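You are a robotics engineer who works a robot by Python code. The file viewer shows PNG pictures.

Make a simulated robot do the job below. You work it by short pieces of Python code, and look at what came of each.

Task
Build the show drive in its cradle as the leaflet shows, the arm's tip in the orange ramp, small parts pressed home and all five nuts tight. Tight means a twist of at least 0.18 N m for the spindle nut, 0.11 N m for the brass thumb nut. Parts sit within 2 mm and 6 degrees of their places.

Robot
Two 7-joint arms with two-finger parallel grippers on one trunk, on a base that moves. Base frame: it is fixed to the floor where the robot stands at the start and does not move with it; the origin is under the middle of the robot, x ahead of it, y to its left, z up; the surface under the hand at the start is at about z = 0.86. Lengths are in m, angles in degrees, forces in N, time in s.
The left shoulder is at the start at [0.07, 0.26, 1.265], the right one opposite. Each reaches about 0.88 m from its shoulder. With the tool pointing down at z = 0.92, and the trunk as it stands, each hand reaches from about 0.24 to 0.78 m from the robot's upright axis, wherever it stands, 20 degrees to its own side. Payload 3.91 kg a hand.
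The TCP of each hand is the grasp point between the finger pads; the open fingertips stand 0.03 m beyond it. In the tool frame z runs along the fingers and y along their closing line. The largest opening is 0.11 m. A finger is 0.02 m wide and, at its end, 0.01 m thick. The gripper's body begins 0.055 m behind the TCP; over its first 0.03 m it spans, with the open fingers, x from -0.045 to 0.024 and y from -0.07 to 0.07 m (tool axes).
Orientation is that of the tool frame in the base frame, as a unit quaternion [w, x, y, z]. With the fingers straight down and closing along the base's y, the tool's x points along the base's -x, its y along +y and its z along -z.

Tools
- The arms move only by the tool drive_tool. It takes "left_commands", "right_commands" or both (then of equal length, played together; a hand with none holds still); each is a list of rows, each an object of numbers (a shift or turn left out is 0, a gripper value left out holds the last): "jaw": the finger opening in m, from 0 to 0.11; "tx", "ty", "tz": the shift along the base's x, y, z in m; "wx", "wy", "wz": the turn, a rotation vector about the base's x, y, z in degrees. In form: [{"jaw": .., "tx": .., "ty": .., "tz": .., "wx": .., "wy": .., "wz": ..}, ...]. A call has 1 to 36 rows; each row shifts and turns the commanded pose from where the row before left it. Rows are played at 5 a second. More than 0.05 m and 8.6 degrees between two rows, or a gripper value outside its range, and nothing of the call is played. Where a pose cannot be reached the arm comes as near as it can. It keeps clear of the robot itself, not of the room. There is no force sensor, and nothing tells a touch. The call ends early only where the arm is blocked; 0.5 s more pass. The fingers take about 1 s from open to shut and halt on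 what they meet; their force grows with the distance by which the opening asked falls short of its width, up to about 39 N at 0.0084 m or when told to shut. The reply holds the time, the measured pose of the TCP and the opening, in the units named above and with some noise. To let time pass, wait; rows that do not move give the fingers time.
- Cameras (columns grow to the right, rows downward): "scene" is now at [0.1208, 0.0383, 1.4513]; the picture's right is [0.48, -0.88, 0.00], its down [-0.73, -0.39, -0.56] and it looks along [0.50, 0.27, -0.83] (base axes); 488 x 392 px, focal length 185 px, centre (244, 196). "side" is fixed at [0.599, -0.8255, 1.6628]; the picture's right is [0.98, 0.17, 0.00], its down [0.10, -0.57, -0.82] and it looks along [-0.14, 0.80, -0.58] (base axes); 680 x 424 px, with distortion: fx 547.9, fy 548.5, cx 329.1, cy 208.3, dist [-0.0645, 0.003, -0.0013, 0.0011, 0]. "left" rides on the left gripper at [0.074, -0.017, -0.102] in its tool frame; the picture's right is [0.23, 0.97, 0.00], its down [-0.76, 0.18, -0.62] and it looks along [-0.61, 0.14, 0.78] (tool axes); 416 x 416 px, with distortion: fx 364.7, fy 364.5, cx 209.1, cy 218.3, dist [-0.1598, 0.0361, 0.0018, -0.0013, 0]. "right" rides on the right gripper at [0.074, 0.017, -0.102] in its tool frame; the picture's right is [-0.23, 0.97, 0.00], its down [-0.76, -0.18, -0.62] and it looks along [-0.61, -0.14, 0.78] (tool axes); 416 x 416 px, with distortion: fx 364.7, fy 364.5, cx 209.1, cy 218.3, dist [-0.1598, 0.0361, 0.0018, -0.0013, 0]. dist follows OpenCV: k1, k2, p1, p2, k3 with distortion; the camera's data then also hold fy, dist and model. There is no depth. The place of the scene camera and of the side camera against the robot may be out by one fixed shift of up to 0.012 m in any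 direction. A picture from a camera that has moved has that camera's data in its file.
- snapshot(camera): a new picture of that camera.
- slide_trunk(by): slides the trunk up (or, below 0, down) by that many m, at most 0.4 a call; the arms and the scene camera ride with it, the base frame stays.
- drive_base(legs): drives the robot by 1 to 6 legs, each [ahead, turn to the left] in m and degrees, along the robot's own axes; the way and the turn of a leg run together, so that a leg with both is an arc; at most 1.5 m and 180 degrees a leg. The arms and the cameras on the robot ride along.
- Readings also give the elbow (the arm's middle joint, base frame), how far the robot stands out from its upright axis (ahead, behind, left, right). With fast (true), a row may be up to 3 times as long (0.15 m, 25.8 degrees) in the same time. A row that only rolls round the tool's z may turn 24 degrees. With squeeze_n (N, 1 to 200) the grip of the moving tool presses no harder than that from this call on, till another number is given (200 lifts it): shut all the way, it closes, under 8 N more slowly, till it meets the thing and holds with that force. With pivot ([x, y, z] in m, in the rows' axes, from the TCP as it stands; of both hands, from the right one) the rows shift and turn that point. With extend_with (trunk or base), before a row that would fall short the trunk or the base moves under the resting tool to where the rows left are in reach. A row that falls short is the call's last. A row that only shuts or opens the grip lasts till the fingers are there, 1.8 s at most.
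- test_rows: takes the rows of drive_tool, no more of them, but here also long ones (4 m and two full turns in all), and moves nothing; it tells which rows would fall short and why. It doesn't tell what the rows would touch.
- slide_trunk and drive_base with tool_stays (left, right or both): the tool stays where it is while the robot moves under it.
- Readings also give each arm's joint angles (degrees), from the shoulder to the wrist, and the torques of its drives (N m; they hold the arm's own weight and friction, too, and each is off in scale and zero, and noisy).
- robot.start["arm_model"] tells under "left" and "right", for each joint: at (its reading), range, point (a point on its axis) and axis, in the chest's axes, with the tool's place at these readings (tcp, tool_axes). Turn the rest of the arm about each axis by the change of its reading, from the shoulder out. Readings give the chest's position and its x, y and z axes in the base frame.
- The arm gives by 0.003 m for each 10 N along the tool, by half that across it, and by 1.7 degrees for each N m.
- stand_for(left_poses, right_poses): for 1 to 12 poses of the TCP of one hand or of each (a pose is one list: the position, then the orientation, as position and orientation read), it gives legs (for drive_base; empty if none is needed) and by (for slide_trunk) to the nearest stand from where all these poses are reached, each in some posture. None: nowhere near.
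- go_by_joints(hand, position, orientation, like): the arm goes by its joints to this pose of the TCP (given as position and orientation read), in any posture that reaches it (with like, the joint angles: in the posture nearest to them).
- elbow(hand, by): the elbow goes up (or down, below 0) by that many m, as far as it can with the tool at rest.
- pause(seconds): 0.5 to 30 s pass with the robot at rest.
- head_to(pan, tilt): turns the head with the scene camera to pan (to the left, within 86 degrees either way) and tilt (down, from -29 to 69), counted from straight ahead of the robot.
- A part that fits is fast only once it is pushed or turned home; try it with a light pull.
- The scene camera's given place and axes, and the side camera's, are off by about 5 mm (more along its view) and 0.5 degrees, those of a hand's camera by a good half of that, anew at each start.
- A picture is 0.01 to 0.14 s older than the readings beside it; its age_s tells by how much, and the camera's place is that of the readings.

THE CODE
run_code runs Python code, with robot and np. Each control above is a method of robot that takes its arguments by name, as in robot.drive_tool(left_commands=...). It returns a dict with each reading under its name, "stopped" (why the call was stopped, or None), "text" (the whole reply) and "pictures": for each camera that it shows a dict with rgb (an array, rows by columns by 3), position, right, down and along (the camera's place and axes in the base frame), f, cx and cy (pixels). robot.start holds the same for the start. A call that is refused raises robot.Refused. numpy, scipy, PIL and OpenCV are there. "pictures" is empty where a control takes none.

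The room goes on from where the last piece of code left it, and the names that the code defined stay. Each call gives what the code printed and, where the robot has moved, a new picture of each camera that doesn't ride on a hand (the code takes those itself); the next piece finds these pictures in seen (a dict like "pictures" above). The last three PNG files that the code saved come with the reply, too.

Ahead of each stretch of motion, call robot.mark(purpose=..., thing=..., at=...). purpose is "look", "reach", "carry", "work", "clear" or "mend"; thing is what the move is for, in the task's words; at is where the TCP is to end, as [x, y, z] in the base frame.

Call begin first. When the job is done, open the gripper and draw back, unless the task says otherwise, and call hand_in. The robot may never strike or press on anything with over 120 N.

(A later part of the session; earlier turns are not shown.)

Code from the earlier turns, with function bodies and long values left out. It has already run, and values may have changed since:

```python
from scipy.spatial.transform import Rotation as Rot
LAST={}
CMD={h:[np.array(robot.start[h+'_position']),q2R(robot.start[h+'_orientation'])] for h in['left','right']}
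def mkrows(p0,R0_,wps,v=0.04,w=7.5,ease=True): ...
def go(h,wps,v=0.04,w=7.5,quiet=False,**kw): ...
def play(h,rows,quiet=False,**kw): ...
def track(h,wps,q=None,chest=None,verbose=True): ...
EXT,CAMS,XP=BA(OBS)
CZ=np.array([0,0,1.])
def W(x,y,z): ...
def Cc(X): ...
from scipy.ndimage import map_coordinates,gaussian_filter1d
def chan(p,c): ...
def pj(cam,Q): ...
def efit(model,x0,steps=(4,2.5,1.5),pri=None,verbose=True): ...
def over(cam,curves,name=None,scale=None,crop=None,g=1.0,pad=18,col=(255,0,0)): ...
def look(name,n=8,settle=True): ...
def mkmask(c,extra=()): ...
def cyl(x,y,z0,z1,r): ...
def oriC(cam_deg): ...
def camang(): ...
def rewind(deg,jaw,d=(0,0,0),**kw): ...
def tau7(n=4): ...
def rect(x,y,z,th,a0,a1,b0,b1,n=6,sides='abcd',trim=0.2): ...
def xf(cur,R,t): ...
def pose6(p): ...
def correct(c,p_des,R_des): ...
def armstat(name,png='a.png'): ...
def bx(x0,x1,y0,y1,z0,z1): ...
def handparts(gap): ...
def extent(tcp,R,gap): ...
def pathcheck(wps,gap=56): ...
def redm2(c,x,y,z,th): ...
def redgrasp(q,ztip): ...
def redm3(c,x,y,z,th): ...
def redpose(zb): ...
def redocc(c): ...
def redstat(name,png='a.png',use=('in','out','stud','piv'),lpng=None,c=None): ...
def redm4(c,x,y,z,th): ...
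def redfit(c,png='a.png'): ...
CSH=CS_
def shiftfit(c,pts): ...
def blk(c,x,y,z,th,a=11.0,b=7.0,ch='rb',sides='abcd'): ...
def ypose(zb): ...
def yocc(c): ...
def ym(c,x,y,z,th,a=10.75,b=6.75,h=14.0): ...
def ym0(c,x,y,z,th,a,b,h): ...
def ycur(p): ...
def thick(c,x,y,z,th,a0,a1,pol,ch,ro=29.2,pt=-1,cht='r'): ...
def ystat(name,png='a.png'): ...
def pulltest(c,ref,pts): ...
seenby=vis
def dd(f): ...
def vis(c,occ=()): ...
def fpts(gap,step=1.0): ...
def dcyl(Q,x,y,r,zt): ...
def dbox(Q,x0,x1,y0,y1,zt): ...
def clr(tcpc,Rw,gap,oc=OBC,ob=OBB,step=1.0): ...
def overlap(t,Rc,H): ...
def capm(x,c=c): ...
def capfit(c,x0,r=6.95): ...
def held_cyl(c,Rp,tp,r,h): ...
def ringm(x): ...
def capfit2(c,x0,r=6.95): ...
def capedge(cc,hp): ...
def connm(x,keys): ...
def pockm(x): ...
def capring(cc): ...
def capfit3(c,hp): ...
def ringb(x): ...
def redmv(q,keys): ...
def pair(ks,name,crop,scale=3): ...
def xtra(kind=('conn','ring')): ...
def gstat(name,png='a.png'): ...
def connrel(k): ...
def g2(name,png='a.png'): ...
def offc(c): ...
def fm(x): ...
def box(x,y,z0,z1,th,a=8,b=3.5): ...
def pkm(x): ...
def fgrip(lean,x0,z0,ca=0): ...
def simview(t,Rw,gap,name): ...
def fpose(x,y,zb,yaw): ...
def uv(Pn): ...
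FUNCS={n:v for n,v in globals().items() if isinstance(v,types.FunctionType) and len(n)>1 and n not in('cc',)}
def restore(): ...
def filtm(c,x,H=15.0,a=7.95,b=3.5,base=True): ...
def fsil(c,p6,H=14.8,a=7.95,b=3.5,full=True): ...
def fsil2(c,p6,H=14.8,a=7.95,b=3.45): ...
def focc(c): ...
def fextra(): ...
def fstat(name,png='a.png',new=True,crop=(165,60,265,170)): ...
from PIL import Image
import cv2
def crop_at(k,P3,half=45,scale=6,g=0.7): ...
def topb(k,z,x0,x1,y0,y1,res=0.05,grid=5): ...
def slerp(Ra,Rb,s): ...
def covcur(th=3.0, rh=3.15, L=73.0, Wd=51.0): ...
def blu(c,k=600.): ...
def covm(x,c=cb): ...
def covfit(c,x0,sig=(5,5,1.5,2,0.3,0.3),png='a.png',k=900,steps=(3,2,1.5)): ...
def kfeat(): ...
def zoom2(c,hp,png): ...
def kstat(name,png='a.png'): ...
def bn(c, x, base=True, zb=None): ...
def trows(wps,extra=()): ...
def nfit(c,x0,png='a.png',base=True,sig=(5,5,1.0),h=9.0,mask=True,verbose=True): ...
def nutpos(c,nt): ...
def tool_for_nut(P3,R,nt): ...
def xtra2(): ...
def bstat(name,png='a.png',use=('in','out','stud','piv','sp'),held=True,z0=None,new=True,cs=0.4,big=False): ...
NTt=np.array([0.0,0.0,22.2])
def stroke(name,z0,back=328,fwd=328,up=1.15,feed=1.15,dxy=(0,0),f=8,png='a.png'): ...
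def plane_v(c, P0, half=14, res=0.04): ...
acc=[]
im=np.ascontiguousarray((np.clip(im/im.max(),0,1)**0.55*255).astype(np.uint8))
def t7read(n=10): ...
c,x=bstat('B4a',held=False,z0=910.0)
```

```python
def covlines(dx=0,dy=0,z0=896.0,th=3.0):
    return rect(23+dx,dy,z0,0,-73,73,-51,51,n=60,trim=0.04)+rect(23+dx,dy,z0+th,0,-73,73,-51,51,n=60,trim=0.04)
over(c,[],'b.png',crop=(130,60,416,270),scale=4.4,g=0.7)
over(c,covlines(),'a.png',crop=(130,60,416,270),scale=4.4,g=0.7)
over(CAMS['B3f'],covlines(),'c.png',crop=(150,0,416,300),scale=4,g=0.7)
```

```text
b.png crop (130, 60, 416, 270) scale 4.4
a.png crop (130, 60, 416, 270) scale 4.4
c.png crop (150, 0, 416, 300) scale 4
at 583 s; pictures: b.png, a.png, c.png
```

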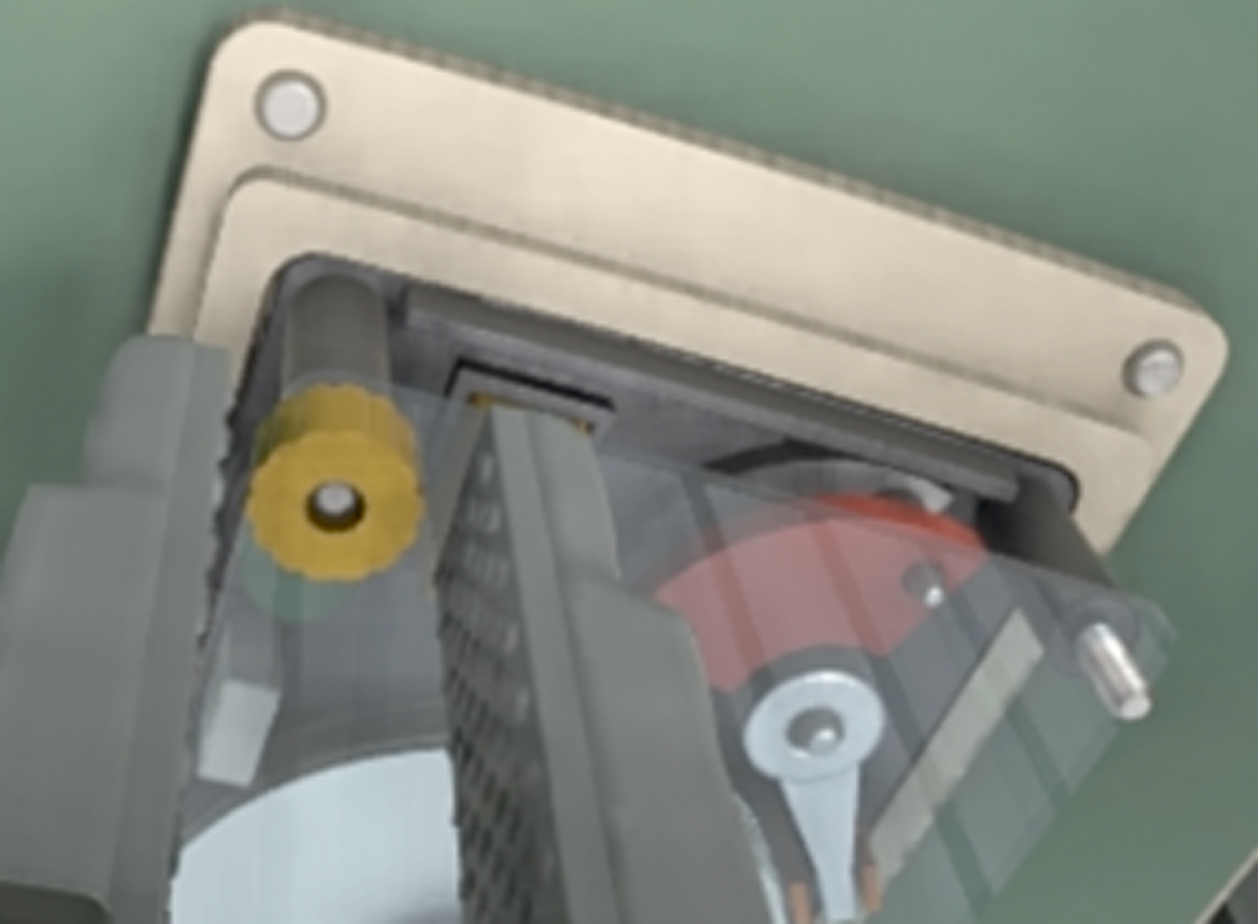

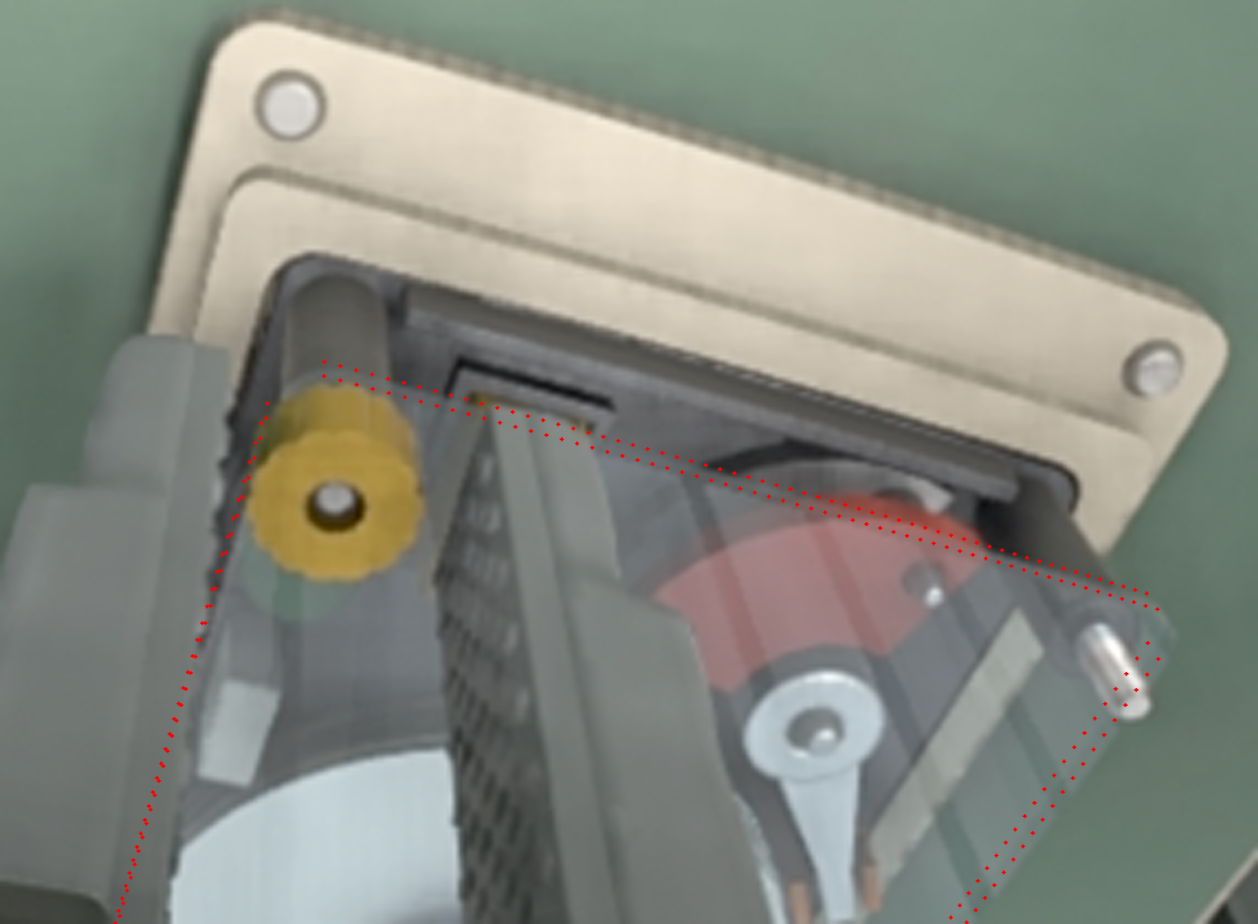

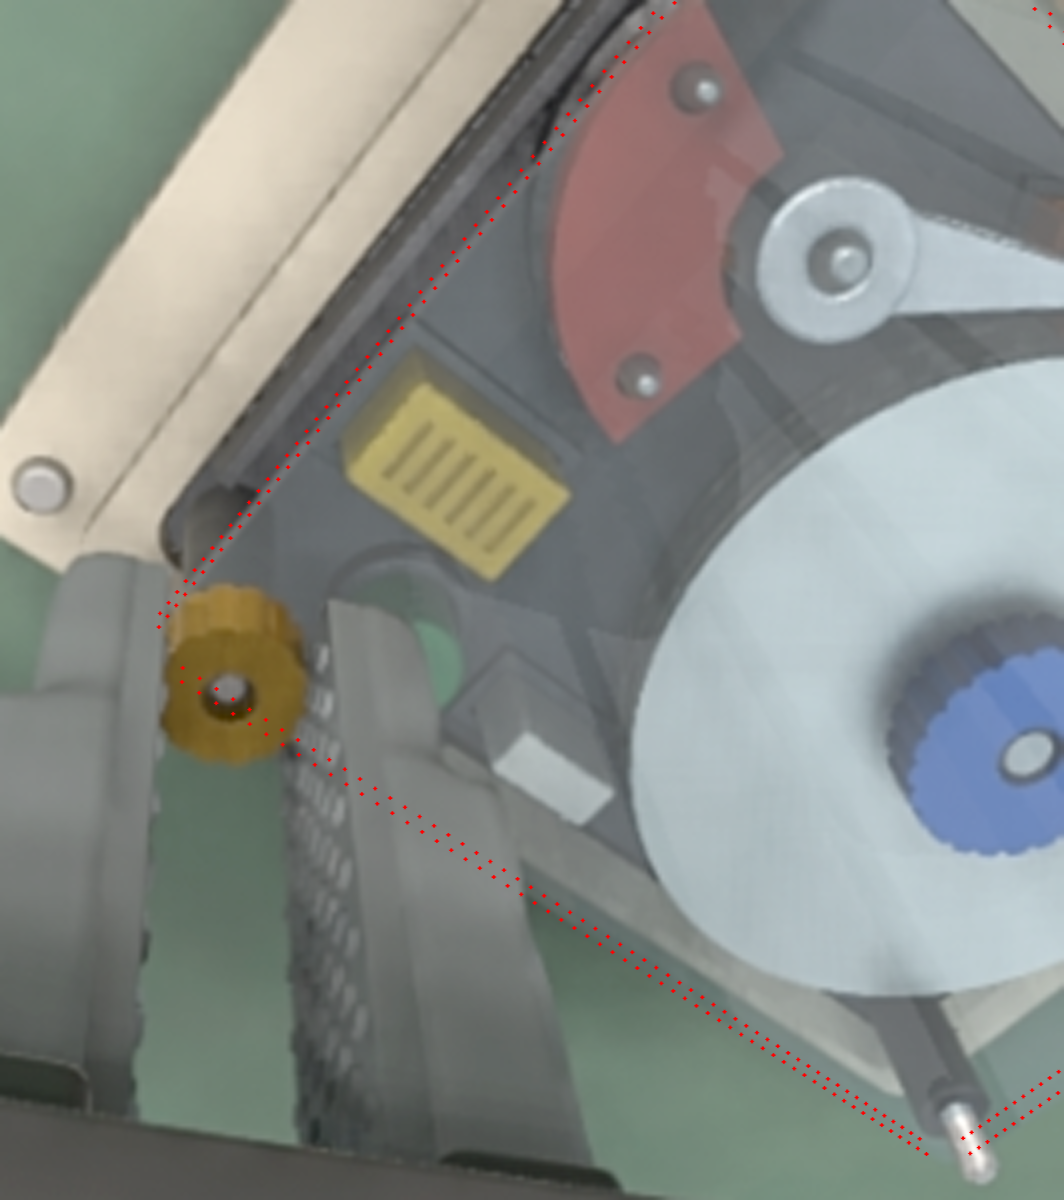

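```python
def covsil(c,p,th=3.0,n=40):
    R_,t_=pose6(p); pc=Cc(c['position'])[0]; o=[]
    for k,nrm,dist in (('a',(1,0),96),('b',(0,1),51),('c',(-1,0),50),('d',(0,-1),51)):
        facing=(pc[:2]@np.array(nrm))>dist
        cu=rect(0,0,0 if facing else th,0,-73,73,-51,51,n=n,sides=k,trim=0.08)[0]
        o.append(xf(cu,R_,t_))
    return o
FUNCS['covsil']=covsil
def cmask(k):
    cc=dict(CAMS[k]); mkmask(cc,[cyl(89,44,899,924,9)] if k[0]=='B' else []); return cc
for k in ('K2g','K2h','B2a','B2b','B3a','B3d','B3f','B4a'):
    cc=cmask(k); x0=np.array([23,0,896.5,0,0,0.])
    x_=efit(lambda x:[(cc,cu,0,'all') for cu in covsil(cc,x)],x0,steps=(3,2,1.5),pri=lambda y:(y-x0)/np.array([0.5,0.5,3,0.3,0.05,0.05]))
ims=[]
for k,cr in (('K2h',(60,0,400,300)),('B4a',(130,60,416,290))):
    cc=cmask(k); x0=np.array([23,0,896.5,0,0,0.])
    x_=efit(lambda x:[(cc,cu,0,'all') for cu in covsil(cc,x)],x0,steps=(3,2,1.5),pri=lambda y:(y-x0)/np.array([0.5,0.5,3,0.3,0.05,0.05]),verbose=False)
    over(cc,covsil(cc,x_),'a.png' if k=='K2h' else 'b.png',crop=cr,scale=4,g=0.7)
```

```text
fit [ 22.84  -0.16 895.82   0.04  -0.01  -0.08] sd [0.02 0.03 0.07 0.04 0.05 0.1 ] n [0, 22, 35, 14] med px [None, 0.09, 0.09, 0.16]
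fit [ 22.77  -0.2  895.68   0.02  -0.01  -0.05] sd [0.02 0.03 0.06 0.03 0.05 0.07] n [0, 26, 35, 23] med px [None, 0.09, 0.11, 0.15]
fit [ 22.23   0.   895.84  -0.1    0.     0.  ] sd [0.15 0.5  3.1  0.1  0.05 0.05] n [24, 0, 0, 0] med px [0.1, None, None, None]
fit [ 22.12   0.01 896.09  -0.27   0.     0.  ] sd [0.05 0.48 0.84 0.11 0.05 0.05] n [24, 4, 0, 0] med px [0.15, 0.12, None, None]
fit [ 22.68  -0.66 896.74  -0.03  -0.     0.  ] sd [0.07 0.13 0.2  0.07 0.05 0.05] n [29, 5, 2, 0] med px [0.12, 0.0, 0.05, None]
fit [ 22.76  -0.75 896.8   -0.11  -0.     0.  ] sd [0.07 0.13 0.19 0.07 0.05 0.05] n [29, 5, 2, 0] med px [0.1, 0.09, 0.02, None]
fit [ 22.51  -0.25 895.82  -0.12  -0.    -0.  ] sd [0.29 0.53 1.05 0.07 0.05 0.05] n [29, 4, 0, 0] med px [0.1, 0.13, None, None]
fit [ 23.1   -0.08 897.25  -0.18  -0.    -0.  ] sd [0.25 0.44 0.52 0.08 0.05 0.05] n [28, 0, 0, 10] med px [0.11, None, None, 0.05]
a.png crop (60, 0, 400, 300) scale 4
b.png crop (130, 60, 416, 290) scale 4
at 583 s; pictures: a.png, b.png
```

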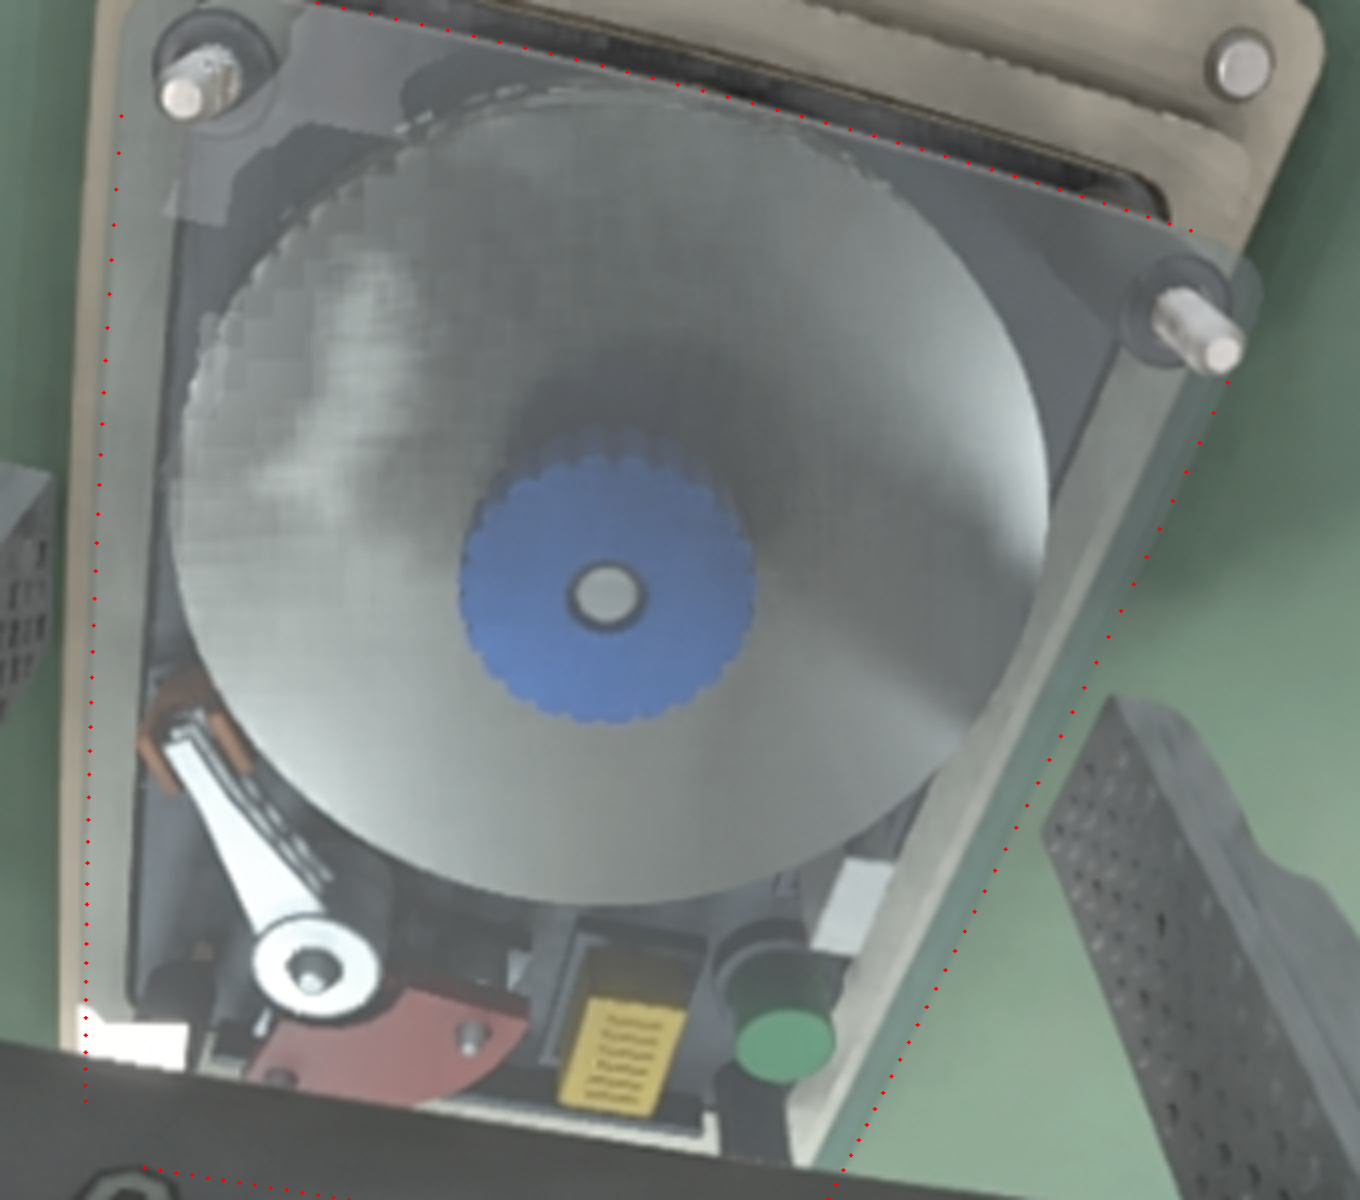

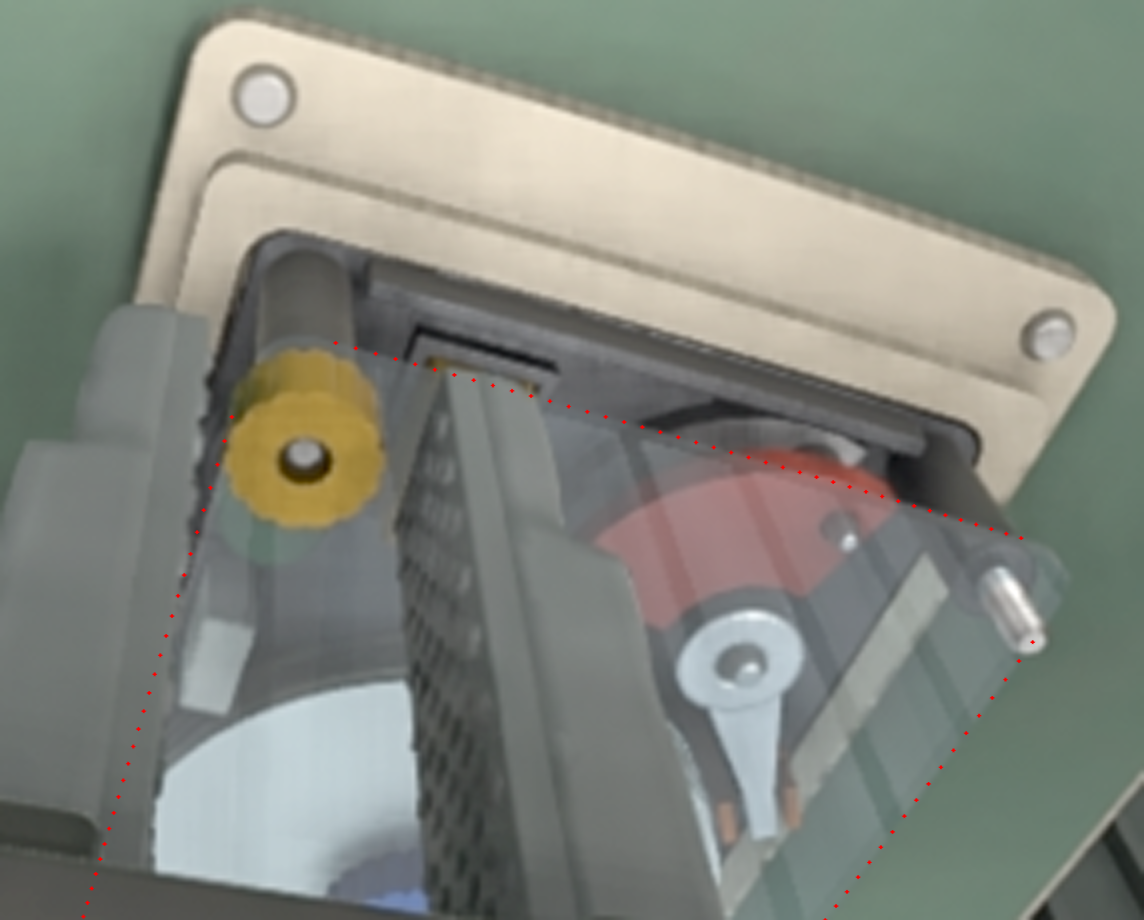

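```python
def lobes(c,x,N=None,half=50,r=7.95):
    pc=Cc(c['position'])[0]; a0=np.degrees(np.arctan2(pc[1]-x[1],pc[0]-x[0]))+180
    a=np.radians(np.arange(a0-half,a0+half,0.5)); Q=np.c_[x[0]+r*np.cos(a),x[1]+r*np.sin(a),np.full(len(a),x[2])]; u=pj(c,Q)
    v=map_coordinates(chan(c,'rb'),[u[:,1],u[:,0]],order=3); v=v-gaussian_filter1d(v,25); w_=np.hanning(len(a))
    if N is None: return [(n,round(float(abs(np.sum(w_*v*np.exp(-1j*n*a)))/w_.sum()),2)) for n in (10,12,14,16,18,20,24)]
    f=np.sum(w_*v*np.exp(-1j*N*a)); return round(float(np.degrees(-np.angle(f))/N),1),round(float(abs(f)/w_.sum()),2)
FUNCS['lobes']=lobes
print(lobes(CAMS['B1b'],(128.1,181.39,867.13),half=170))
print(lobes(c,x,16), lobes(CAMS['B3f'],(89,44,910.02),16), lobes(CAMS['B3e'],(89,44,909.96),16))
def bstep(deg,name,f=None,z0=910.1):
    kw={} if f is None else dict(squeeze_n=f)
    play('left',[dict(wz=float(deg))] if deg else [dict(jaw=0.0)],quiet=True,**kw)
    t=[LAST['left_joint torques'][6]]; g=[LAST['left_finger_gap']]
    import io,contextlib
    with contextlib.redirect_stdout(io.StringIO()):
        c,x=bstat(name,held=False,z0=z0,png=None)
    t.append(LAST['left_joint torques'][6]); g.append(LAST['left_finger_gap'])
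    print(name,'cam %.1f'%camang(),'t7',np.round(np.array(t)+0.08,2),'gap',g,'lobes',lobes(c,x,16),'z %.2f'%x[2],'cradle',CSH.round(2),'j7',LAST['left_joint angles'][6])
    return c,x
FUNCS['bstep']=bstep
c,x=bstep(0,'B4b',18)
c,x=bstep(-7,'B4c')
c,x=bstep(-7,'B4d')
```

```text
[(10, 0.76), (12, 0.49), (14, 5.44), (16, 0.32), (18, 0.21), (20, 0.22), (24, 0.09)]
(5.2, 3.6) (-2.8, 3.22) (-3.3, 2.42)
B4b cam 3.0 t7 [ 0.07 -0.01] gap [0.015, 0.0149] lobes (5.6, 3.28) z 909.77 cradle [0.2  0.14 0.35] j7 -94.2
B4c cam 356.0 t7 [-0.08 -0.06] gap [0.015, 0.015] lobes (4.0, 3.29) z 910.18 cradle [0.09 0.01 0.58] j7 -101.5
B4d cam 349.0 t7 [-0.02 -0.06] gap [0.0149, 0.0148] lobes (4.1, 2.91) z 909.90 cradle [0.14 0.1  0.4 ] j7 -108.0
at 586 s; pictures: scene, side
```

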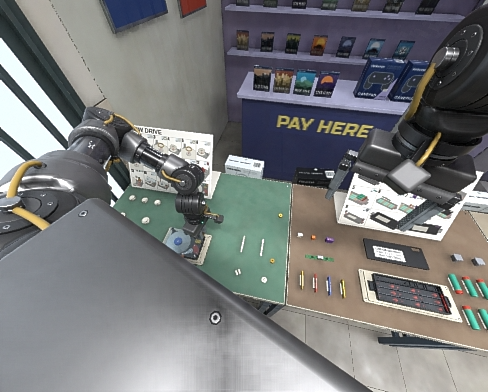

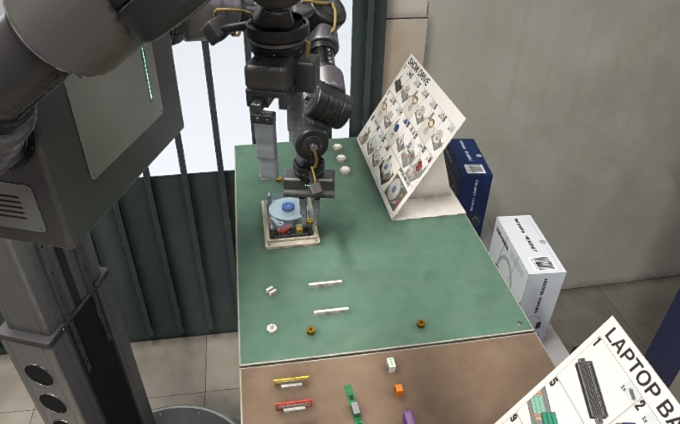

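```python
for k,z in (('B3a',912.4),('B3b',911.7),('B3c',911.1),('B3d',910.34),('B3e',909.96),('B3f',910.02),('B4a',910.24),('B4b',909.77),('B4c',910.18),('B4d',909.9)):
    cc=CAMS[k]; x0=np.array([89,44,z,8.08,2.76]); cc=dict(cc); mkmask(cc)
    x_=efit(lambda x:bn(cc,x,False)[:1],x0,steps=(2,1.5),pri=lambda y:(y-x0)/np.array([0.3,0.3,0.1,0.03,0.05]),verbose=False)
    print(k,lobes(cc,x_,14),'gap',cc['gap'])
ims=[crop_at(k,(89,44,908),half=28,scale=7,g=0.7) for k in ('B3e','B3f','B4a','B4b','B4c','B4d')]
Image.fromarray(np.vstack([np.hstack(ims[:3]),np.hstack(ims[3:])])).save('a.png')
```

```text
B3a (1.6, 2.43) gap 0.0149
B3b (-4.7, 2.68) gap 0.0144
B3c (-11.3, 2.39) gap 0.0145
B3d (5.1, 1.95) gap 0.0142
B3e (3.1, 2.94) gap 0.0147
B3f (4.4, 3.72) gap 0.0146
B4a (3.7, 4.35) gap 0.0229
B4b (2.8, 3.94) gap 0.0149
B4c (2.8, 3.81) gap 0.015
B4d (3.4, 3.39) gap 0.0148
at 586 s; pictures: a.png
```

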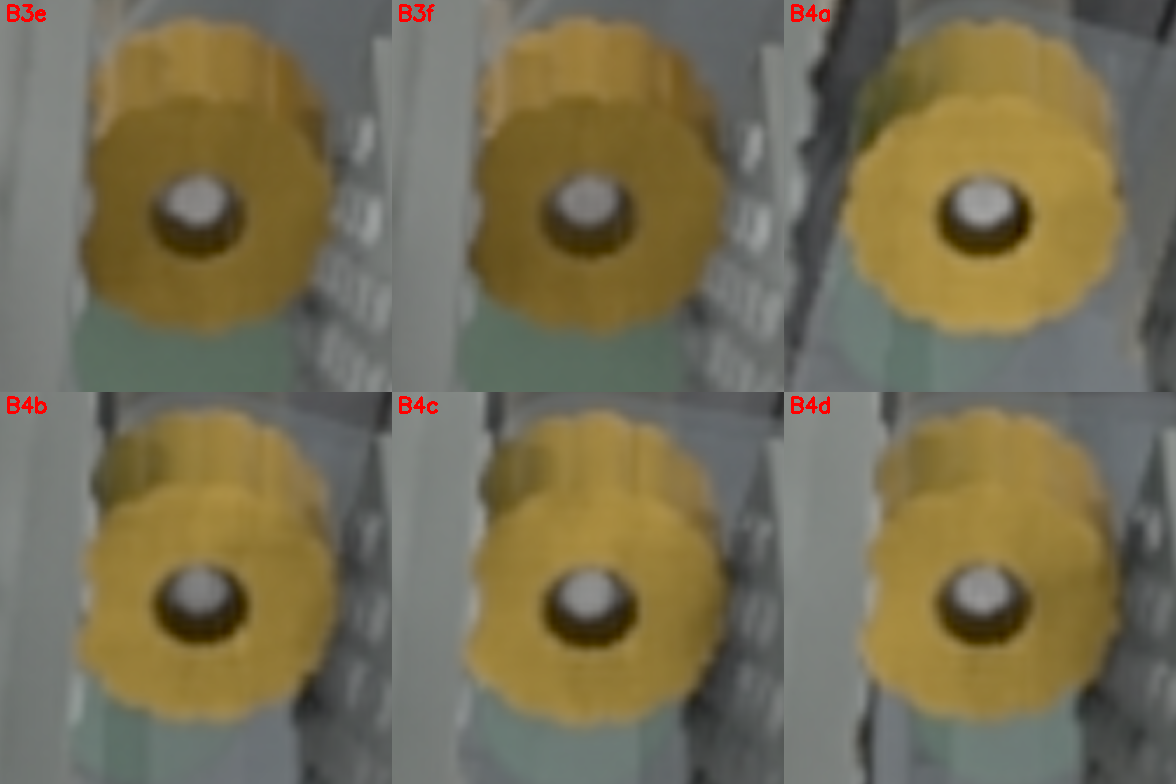

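```python
def bstep(deg,name,f=None,z0=910.1,nt=0):
    kw={} if f is None else dict(squeeze_n=f)
    play('left',[dict(wz=float(deg))] if deg else [dict(jaw=0.0)],quiet=True,**kw)
    t=[LAST['left_joint torques'][6]]; g=[LAST['left_finger_gap']]
    import io,contextlib
    with contextlib.redirect_stdout(io.StringIO()):
        c,x=bstat(name,held=False,z0=z0,png=None)
    t.append(LAST['left_joint torques'][6]); g.append(LAST['left_finger_gap'])
    x0=x.copy(); x_=efit(lambda x:bn(c,x,False)[:1],x0,steps=(2,1.5),pri=lambda y:(y-x0)/np.array([0.3,0.3,0.1,0.03,0.05]),verbose=False)
    print(name,'cam %.1f'%camang(),'t7',np.round(np.array(t)+0.08,2),'gap',g,'lobes',lobes(c,x_,14),'z %.2f'%x[2],'cradle',CSH.round(2),'j7',LAST['left_joint angles'][6])
    return c,x
FUNCS['bstep']=bstep
c,x=bstep(-15,'B4e')
c,x=bstep(-7,'B4f')
c,x=bstep(-7,'B4g')
```

```text
B4e cam 334.0 t7 [-0.07  0.01] gap [0.0144, 0.0143] lobes (3.0, 3.36) z 910.24 cradle [-0.15 -0.14  0.58] j7 -123.4
B4f cam 327.0 t7 [-0.06 -0.02] gap [0.0142, 0.0142] lobes (-1.6, 3.34) z 910.34 cradle [-0.18 -0.23  0.49] j7 -129.9
B4g cam 320.0 t7 [-0.01 -0.08] gap [0.0145, 0.0145] lobes (-3.1, 4.53) z 910.46 cradle [-0.08 -0.27  0.59] j7 -136.6
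at 590 s; pictures: scene, side
```

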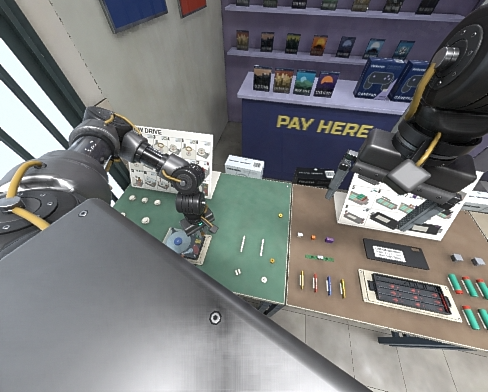

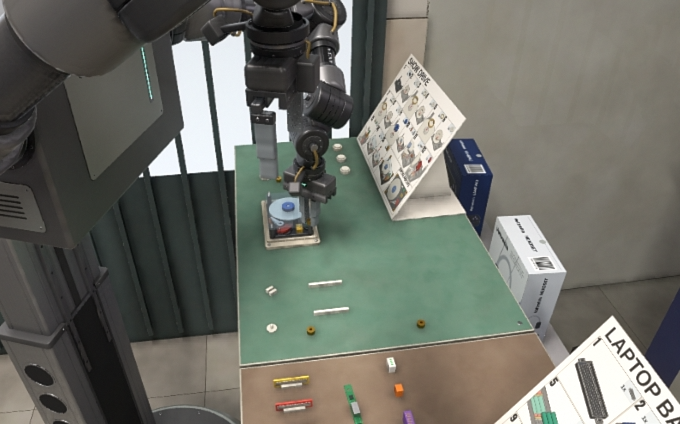

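```python
print('18N',round(tau7(5)+0.08,3))
c,x=bstep(0,'B4h',32); print(round(tau7(4)+0.08,3))
c,x=bstep(-5,'B4i'); print(round(tau7(4)+0.08,3))
```

```text
18N -0.052
B4h cam 320.0 t7 [ 0.   -0.03] gap [0.0136, 0.0136] lobes (-3.1, 4.52) z 910.63 cradle [ 0.05 -0.41  0.54] j7 -136.7
-0.04
B4i cam 315.0 t7 [-0.29 -0.15] gap [0.0136, 0.0136] lobes (-6.7, 3.24) z 910.58 cradle [ 0.13 -0.17  0.74] j7 -141.6
-0.067
at 599 s; pictures: scene, side
```

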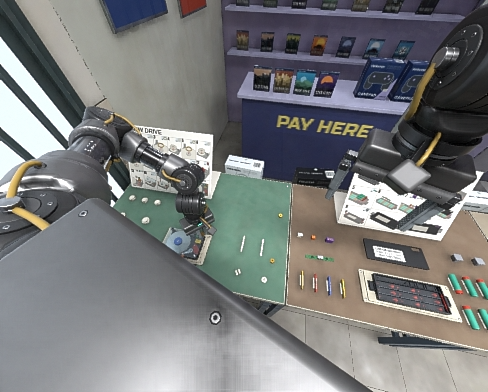

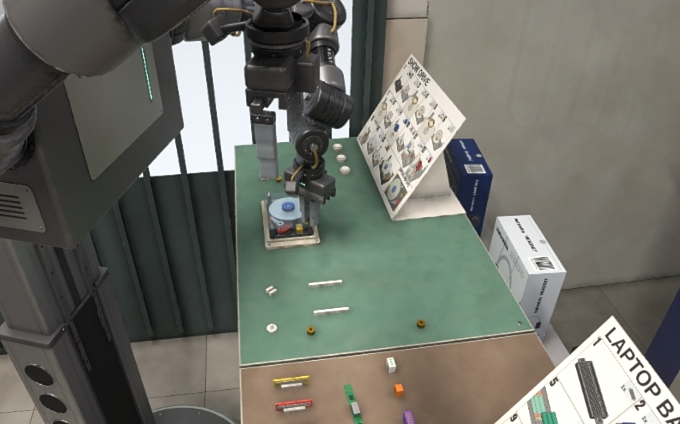

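```python
def probe(row):
    try:
        robot.drive_tool(left_commands=[row,dict(tx=0.5)]); print('MOVED?!')
    except robot.Refused as e: return str(e)
for d in (0.0005,0.001,0.002,0.005,0.01,0.02,0.04):
    print(d,probe(dict(wz=23.5,tz=d)),'|',probe(dict(wz=23.5,tx=d)),'|',probe(dict(wz=14,tx=d)))
```

```text
0.0005 row 2 steps farther than a row can; nothing moved | row 2 steps farther than a row can; nothing moved | row 2 steps farther than a row can; nothing moved
0.001 row 2 steps farther than a row can; nothing moved | row 2 steps farther than a row can; nothing moved | row 2 steps farther than a row can; nothing moved
0.002 row 1 steps farther than a row can; nothing moved | row 2 steps farther than a row can; nothing moved | row 2 steps farther than a row can; nothing moved
0.005 row 1 steps farther than a row can; nothing moved | row 1 steps farther than a row can; nothing moved | row 1 steps farther than a row can; nothing moved
0.01 row 1 steps farther than a row can; nothing moved | row 1 steps farther than a row can; nothing moved | row 1 steps farther than a row can; nothing moved
0.02 row 1 steps farther than a row can; nothing moved | row 1 steps farther than a row can; nothing moved | row 1 steps farther than a row can; nothing moved
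0.04 row 1 steps farther than a row can; nothing moved | row 1 steps farther than a row can; nothing moved | row 1 steps farther than a row can; nothing moved
at 599 s; pictures: scene, side
```

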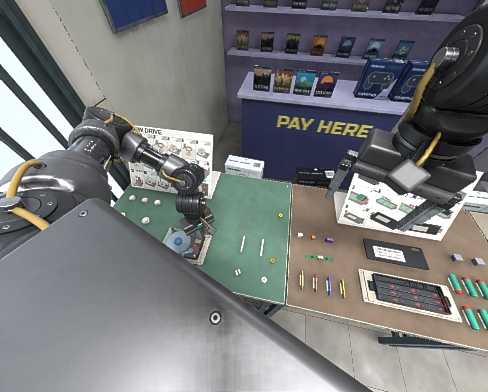

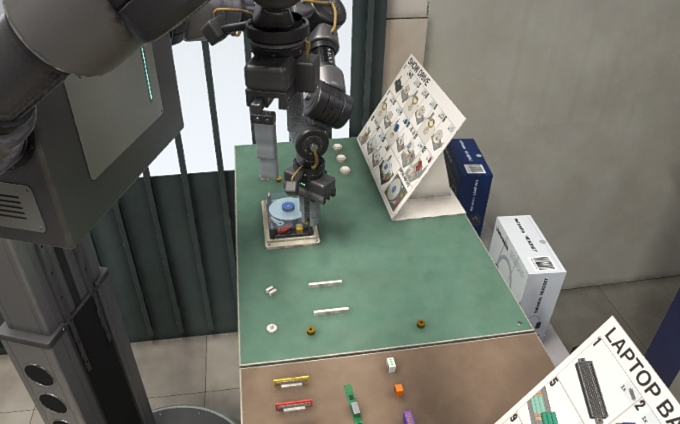

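```python
def plan_next(nxy,ca_end,nroll,via,zt=952.0,jaw=0.03,zh=912,run=False):
    """rise off the nut with roll rows, then travel; ca_end = camang at the hover (reached by positive rotation)"""
    p0,R0=CMD['left']; z0=Cc(p0)[0][2]
    tot=(ca_end-camang())%360
    if tot<120: tot+=360
    dz=min(1.8,(zt-z0)/max(nroll,1))
    rows=[dict(jaw=0.026)]+[dict(wz=23.5,tz=dz*1e-3) for i in range(nroll)]
    p=p0+np.array([0,0,dz*1e-3*nroll]); R=Rot.from_rotvec([0,0,23.5*nroll],degrees=True).as_matrix()@R0
    ca=camang()+23.5*nroll; rest=tot-23.5*nroll
    pts=[Cc(p)[0]]+[np.array(v,float) for v in via]+[np.array([nxy[0],nxy[1],zh])]
    L=np.array([np.linalg.norm(b-a) for a,b in zip(pts[:-1],pts[1:])]); vs=[0.035]*(len(L)-1)+[0.014]
    nr=L*1e-3/np.array(vs); fr=np.cumsum(nr)/nr.sum()
    wps=[(W(*q),oriC(ca+rest*f),jaw,v) for q,f,v in zip(pts[1:],fr,vs)]
    r2,_,_=mkrows(p,R,wps,0.04,8.4)
    print('tot',round(tot),'rest',round(rest),'rows',len(rows),len(r2))
    chk=[(p0+(p-p0)*k/3,Rot.from_rotvec([0,0,23.5*nroll*k/3],degrees=True).as_matrix()@R0,None) for k in(1,2,3)]+wps
    track('left',chk); pathcheck(chk,30); print(trows(chk))
    return rows+r2
FUNCS['plan_next']=plan_next
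ND=np.array([-170.0,-12.0])
print(Cc(CMD['left'][0])[0],camang())
rows=plan_next(ND,240,8,[(-110,5,951),(-162,-10,936)])
```

```text
[ 89.27544109  43.42041312 936.55547774] 314.96234065456076
tot 285 rest 97 rows 9 14
[0.41288926 0.02005408 0.94315548] True [  71.   57. -114.  126.  -62.  -31.  -78.] max elbow v 0.23121305663317498
[0.41288926 0.02005408 0.94795548] True [  71.   57. -112.  127.  -64.  -31.  -14.] max elbow v 0.23227600190173664
[0.41288926 0.02005408 0.95275548] True [  71.   57. -110.  128.  -66.  -30.   49.] max elbow v 0.2341634388366016
[0.37620929 0.21965721 0.9528    ] True [  63.   92. -113.  122.  -45.  -23.   65.] max elbow v 0.37830058058668053
[0.36166364 0.27178613 0.9378    ] True [  61.   96. -116.  116.  -36.  -18.   71.] max elbow v 0.3879841778822241
[0.35973353 0.27980328 0.9138    ] True [  59.   93. -120.  112.  -30.  -18.   88.] max elbow v 0.3865408296997361
{'leaflet': (176.2, 'fingers'), 'glass': (310.5, 'camera')}
every row is in reach
at 599 s; pictures: scene, side
```

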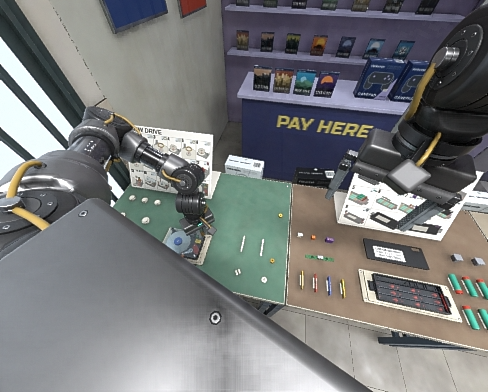

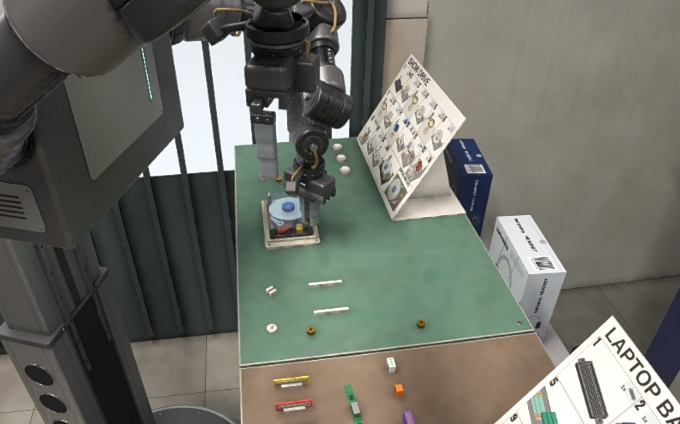

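```python
DONE=[(89,44)]
robot.mark(purpose="clear",thing="brass thumb nut",at=list(map(float,W(89,44,951))))
robot.mark(purpose="reach",thing="brass thumb nut",at=list(map(float,W(ND[0],ND[1],891.3))))
play('left',rows,squeeze_n=200)
c=look('D1a')
def nfit(c,x0,png='a.png',base=True,sig=(5,5,0.7),h=9.3,mask=True,verbose=True):
    if mask: mkmask(c)
    x0=np.array([x0[0],x0[1],x0[2],8.02,2.74]); sg=np.r_[sig,0.03,0.05]
    x=efit(lambda x:bn(c,x,False),x0,steps=(10,5,2.5,1.5),pri=lambda y:(y-x0)/sg,verbose=False)
    x=efit(lambda x:bn(c,x,False),x,steps=(1.5,),pri=lambda y:(y-x0)/sg,verbose=verbose)
    if png: over(c,[m[1] for m in bn(c,x,True,x[2]-h)],png,pad=40,scale=7)
    if verbose: print('  nut top in tool',(c['tcp'][1].T@(W(x[0],x[1],x[2])-c['tcp'][0])*1e3).round(2))
    return x
FUNCS['nfit']=nfit
x=nfit(c,(ND[0],ND[1],867.6))
Image.fromarray(cv2.resize(c['rgb'],None,fx=2,fy=2,interpolation=cv2.INTER_CUBIC)).save('b.png')
```

```text
left t=604.3 pos [0.2483 0.3823 0.9101] err mm [-0.7  0.6 -3.7] rot err [ 0.23 -0.02  0.02] gap 0.0301 q [54.0, 92.6, -116.4, 111.9, -29.1, -18.1, 88.5] tau [2.04, 12.41, 2.1, 1.19, 0.16, -0.03, -0.06]
D1a tcp(chassis mm) [-170.5  -11.9  909.3] vs cmd [-0.1  0.5 -2.7] rot [ 0.3  -0.08 -0.18] gap 0.0301 elbow v 0.3828702236508414
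fit [-169.21  -10.35  867.85    8.03    2.72] sd [0.09 0.26 0.5  0.03 0.03] n [48, 20] med px [0.1, 0.01]
a.png crop (146, 90, 262, 211) scale 7
  nut top in tool [-2.01 -0.53 41.41]
at 605 s; pictures: scene, side, a.png, b.png
```

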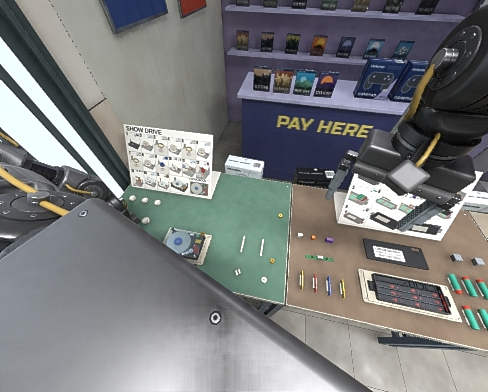

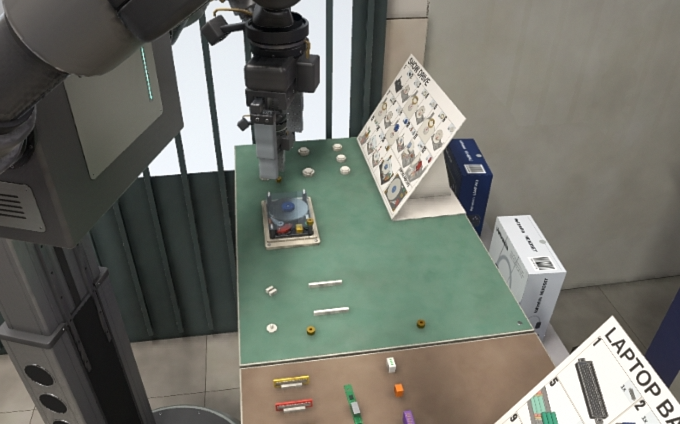

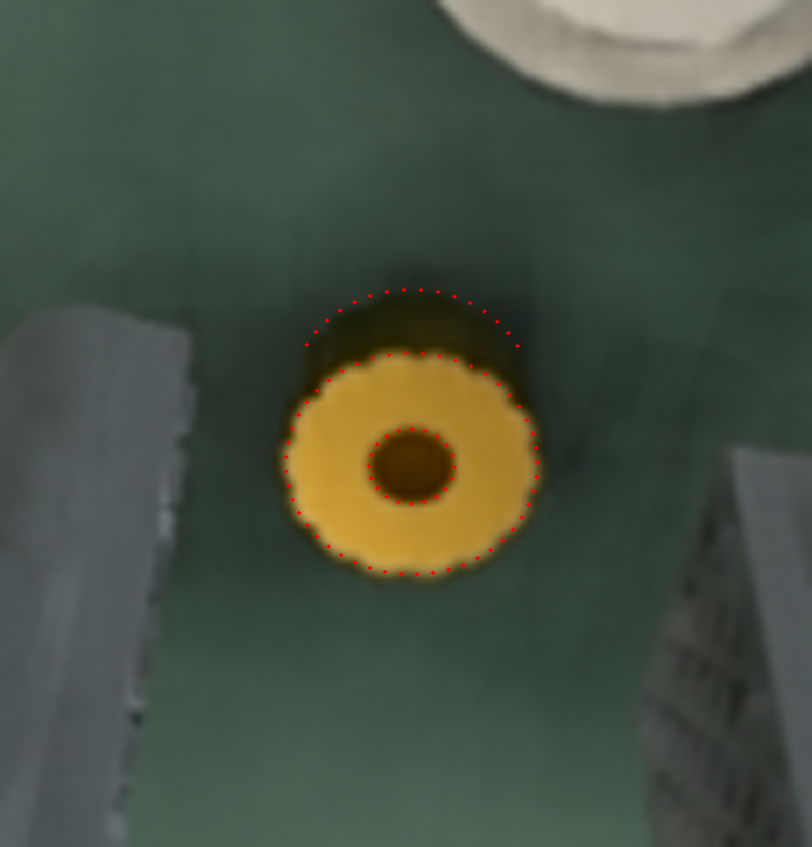

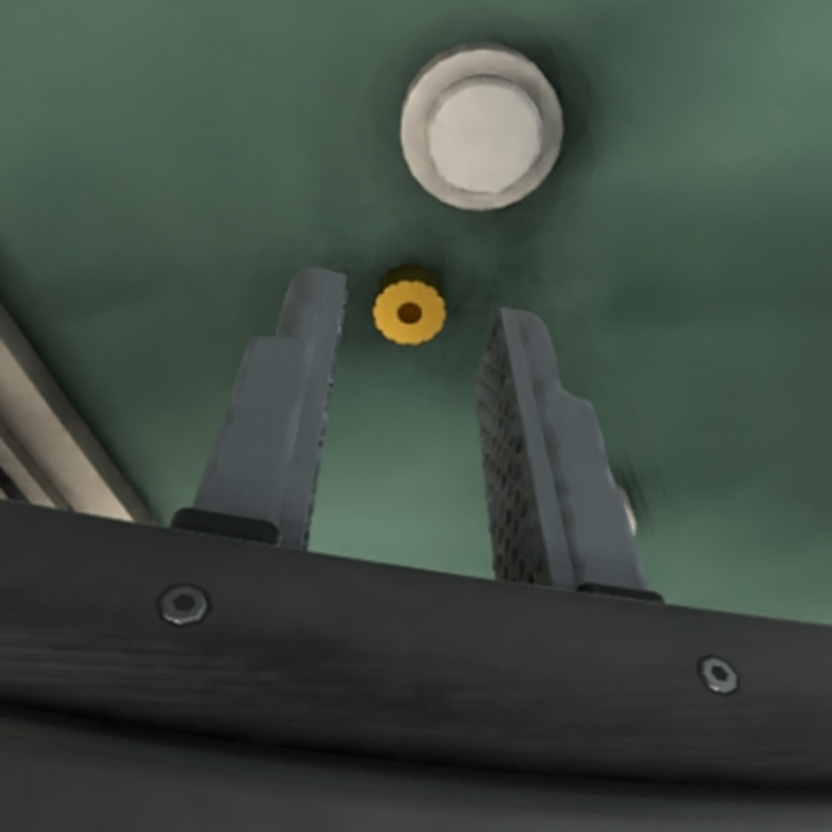

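```python
def pick_nut(c,x,ca,tag):
    global NTt
    p_,R_=correct(c,W(x[0],x[1],x[2]+23.2),oriC(ca))
    go('left',[(p_+CZ*0.009,R_,0.025,0.008),(p_,R_,None,0.0045)])
    c=look(tag+'b'); x=nfit(c,x,png='b.png')
    nt=c['tcp'][1].T@(W(*x[:3])-c['tcp'][0])*1e3
    if abs(nt[0])>3 or abs(nt[1])>2.5 or abs(nt[2]-23.2)>2.5: print('NOT CLOSED'); return c,x
    e=nt-np.array([0,0,23.2]); rows=[]
    if abs(e[0])>0.8 or abs(e[2])>1.0:
        d=CMD['left'][1]@(e*1e-3); rows.append(dict(tx=float(d[0]),ty=float(d[1]),tz=float(d[2])))
    play('left',rows+[dict(jaw=0.0)],squeeze_n=10)
    c=look(tag+'c'); x=nfit(c,x,sig=(5,5,0.5))
    NTt=c['tcp'][1].T@(W(*x[:3])-c['tcp'][0])*1e3
    return c,x
FUNCS['pick_nut']=pick_nut
c,x=pick_nut(c,x,240,'D1')
```

```text
left t=605.9 pos [0.2514 0.3803 0.8941] err mm [ 0.4 -0.7 -1.5] rot err [ 0.53 -0.11  0.3 ] gap 0.0251 q [52.4, 89.8, -117.5, 109.3, -26.2, -17.9, 89.1] tau [2.51, 12.57, 1.34, 0.78, 0.14, 0.01, -0.1]
D1b tcp(chassis mm) [-168.3  -10.4  892.4] vs cmd [ 0.2 -0.4 -1.4] rot [ 0.62 -0.17  0.21] gap 0.0251 elbow v 0.3772427608286134
fit [-168.73  -11.23  868.43    8.04    2.73] sd [0.1  0.32 0.55 0.03 0.03] n [48, 20] med px [0.15, 0.09]
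b.png crop (146, 102, 266, 227) scale 7
  nut top in tool [ 0.98 -0.17 23.98]
left t=608.0 pos [0.2506 0.3812 0.8931] err mm [ 0.6  0.2 -1.7] rot err [ 0.53 -0.11  0.3 ] gap 0.0154 q [52.2, 89.7, -117.6, 109.1, -25.9, -17.8, 89.0] tau [2.45, 12.27, 1.64, 0.51, 0.13, -0.06, -0.09]
D1c tcp(chassis mm) [-168.8  -10.5  891.4] vs cmd [ 0.9  0.  -1.6] rot [ 0.54 -0.11  0.18] gap 0.0154 elbow v 0.37805493355365266
fit [-169.09  -10.74  869.01    8.05    2.73] sd [0.14 0.46 0.79 0.05 0.03] n [19, 20] med px [0.1, 0.01]
a.png crop (146, 105, 266, 230) scale 7
  nut top in tool [ 0.34  0.03 22.42]
at 609 s; pictures: scene, side, b.png, a.png
```

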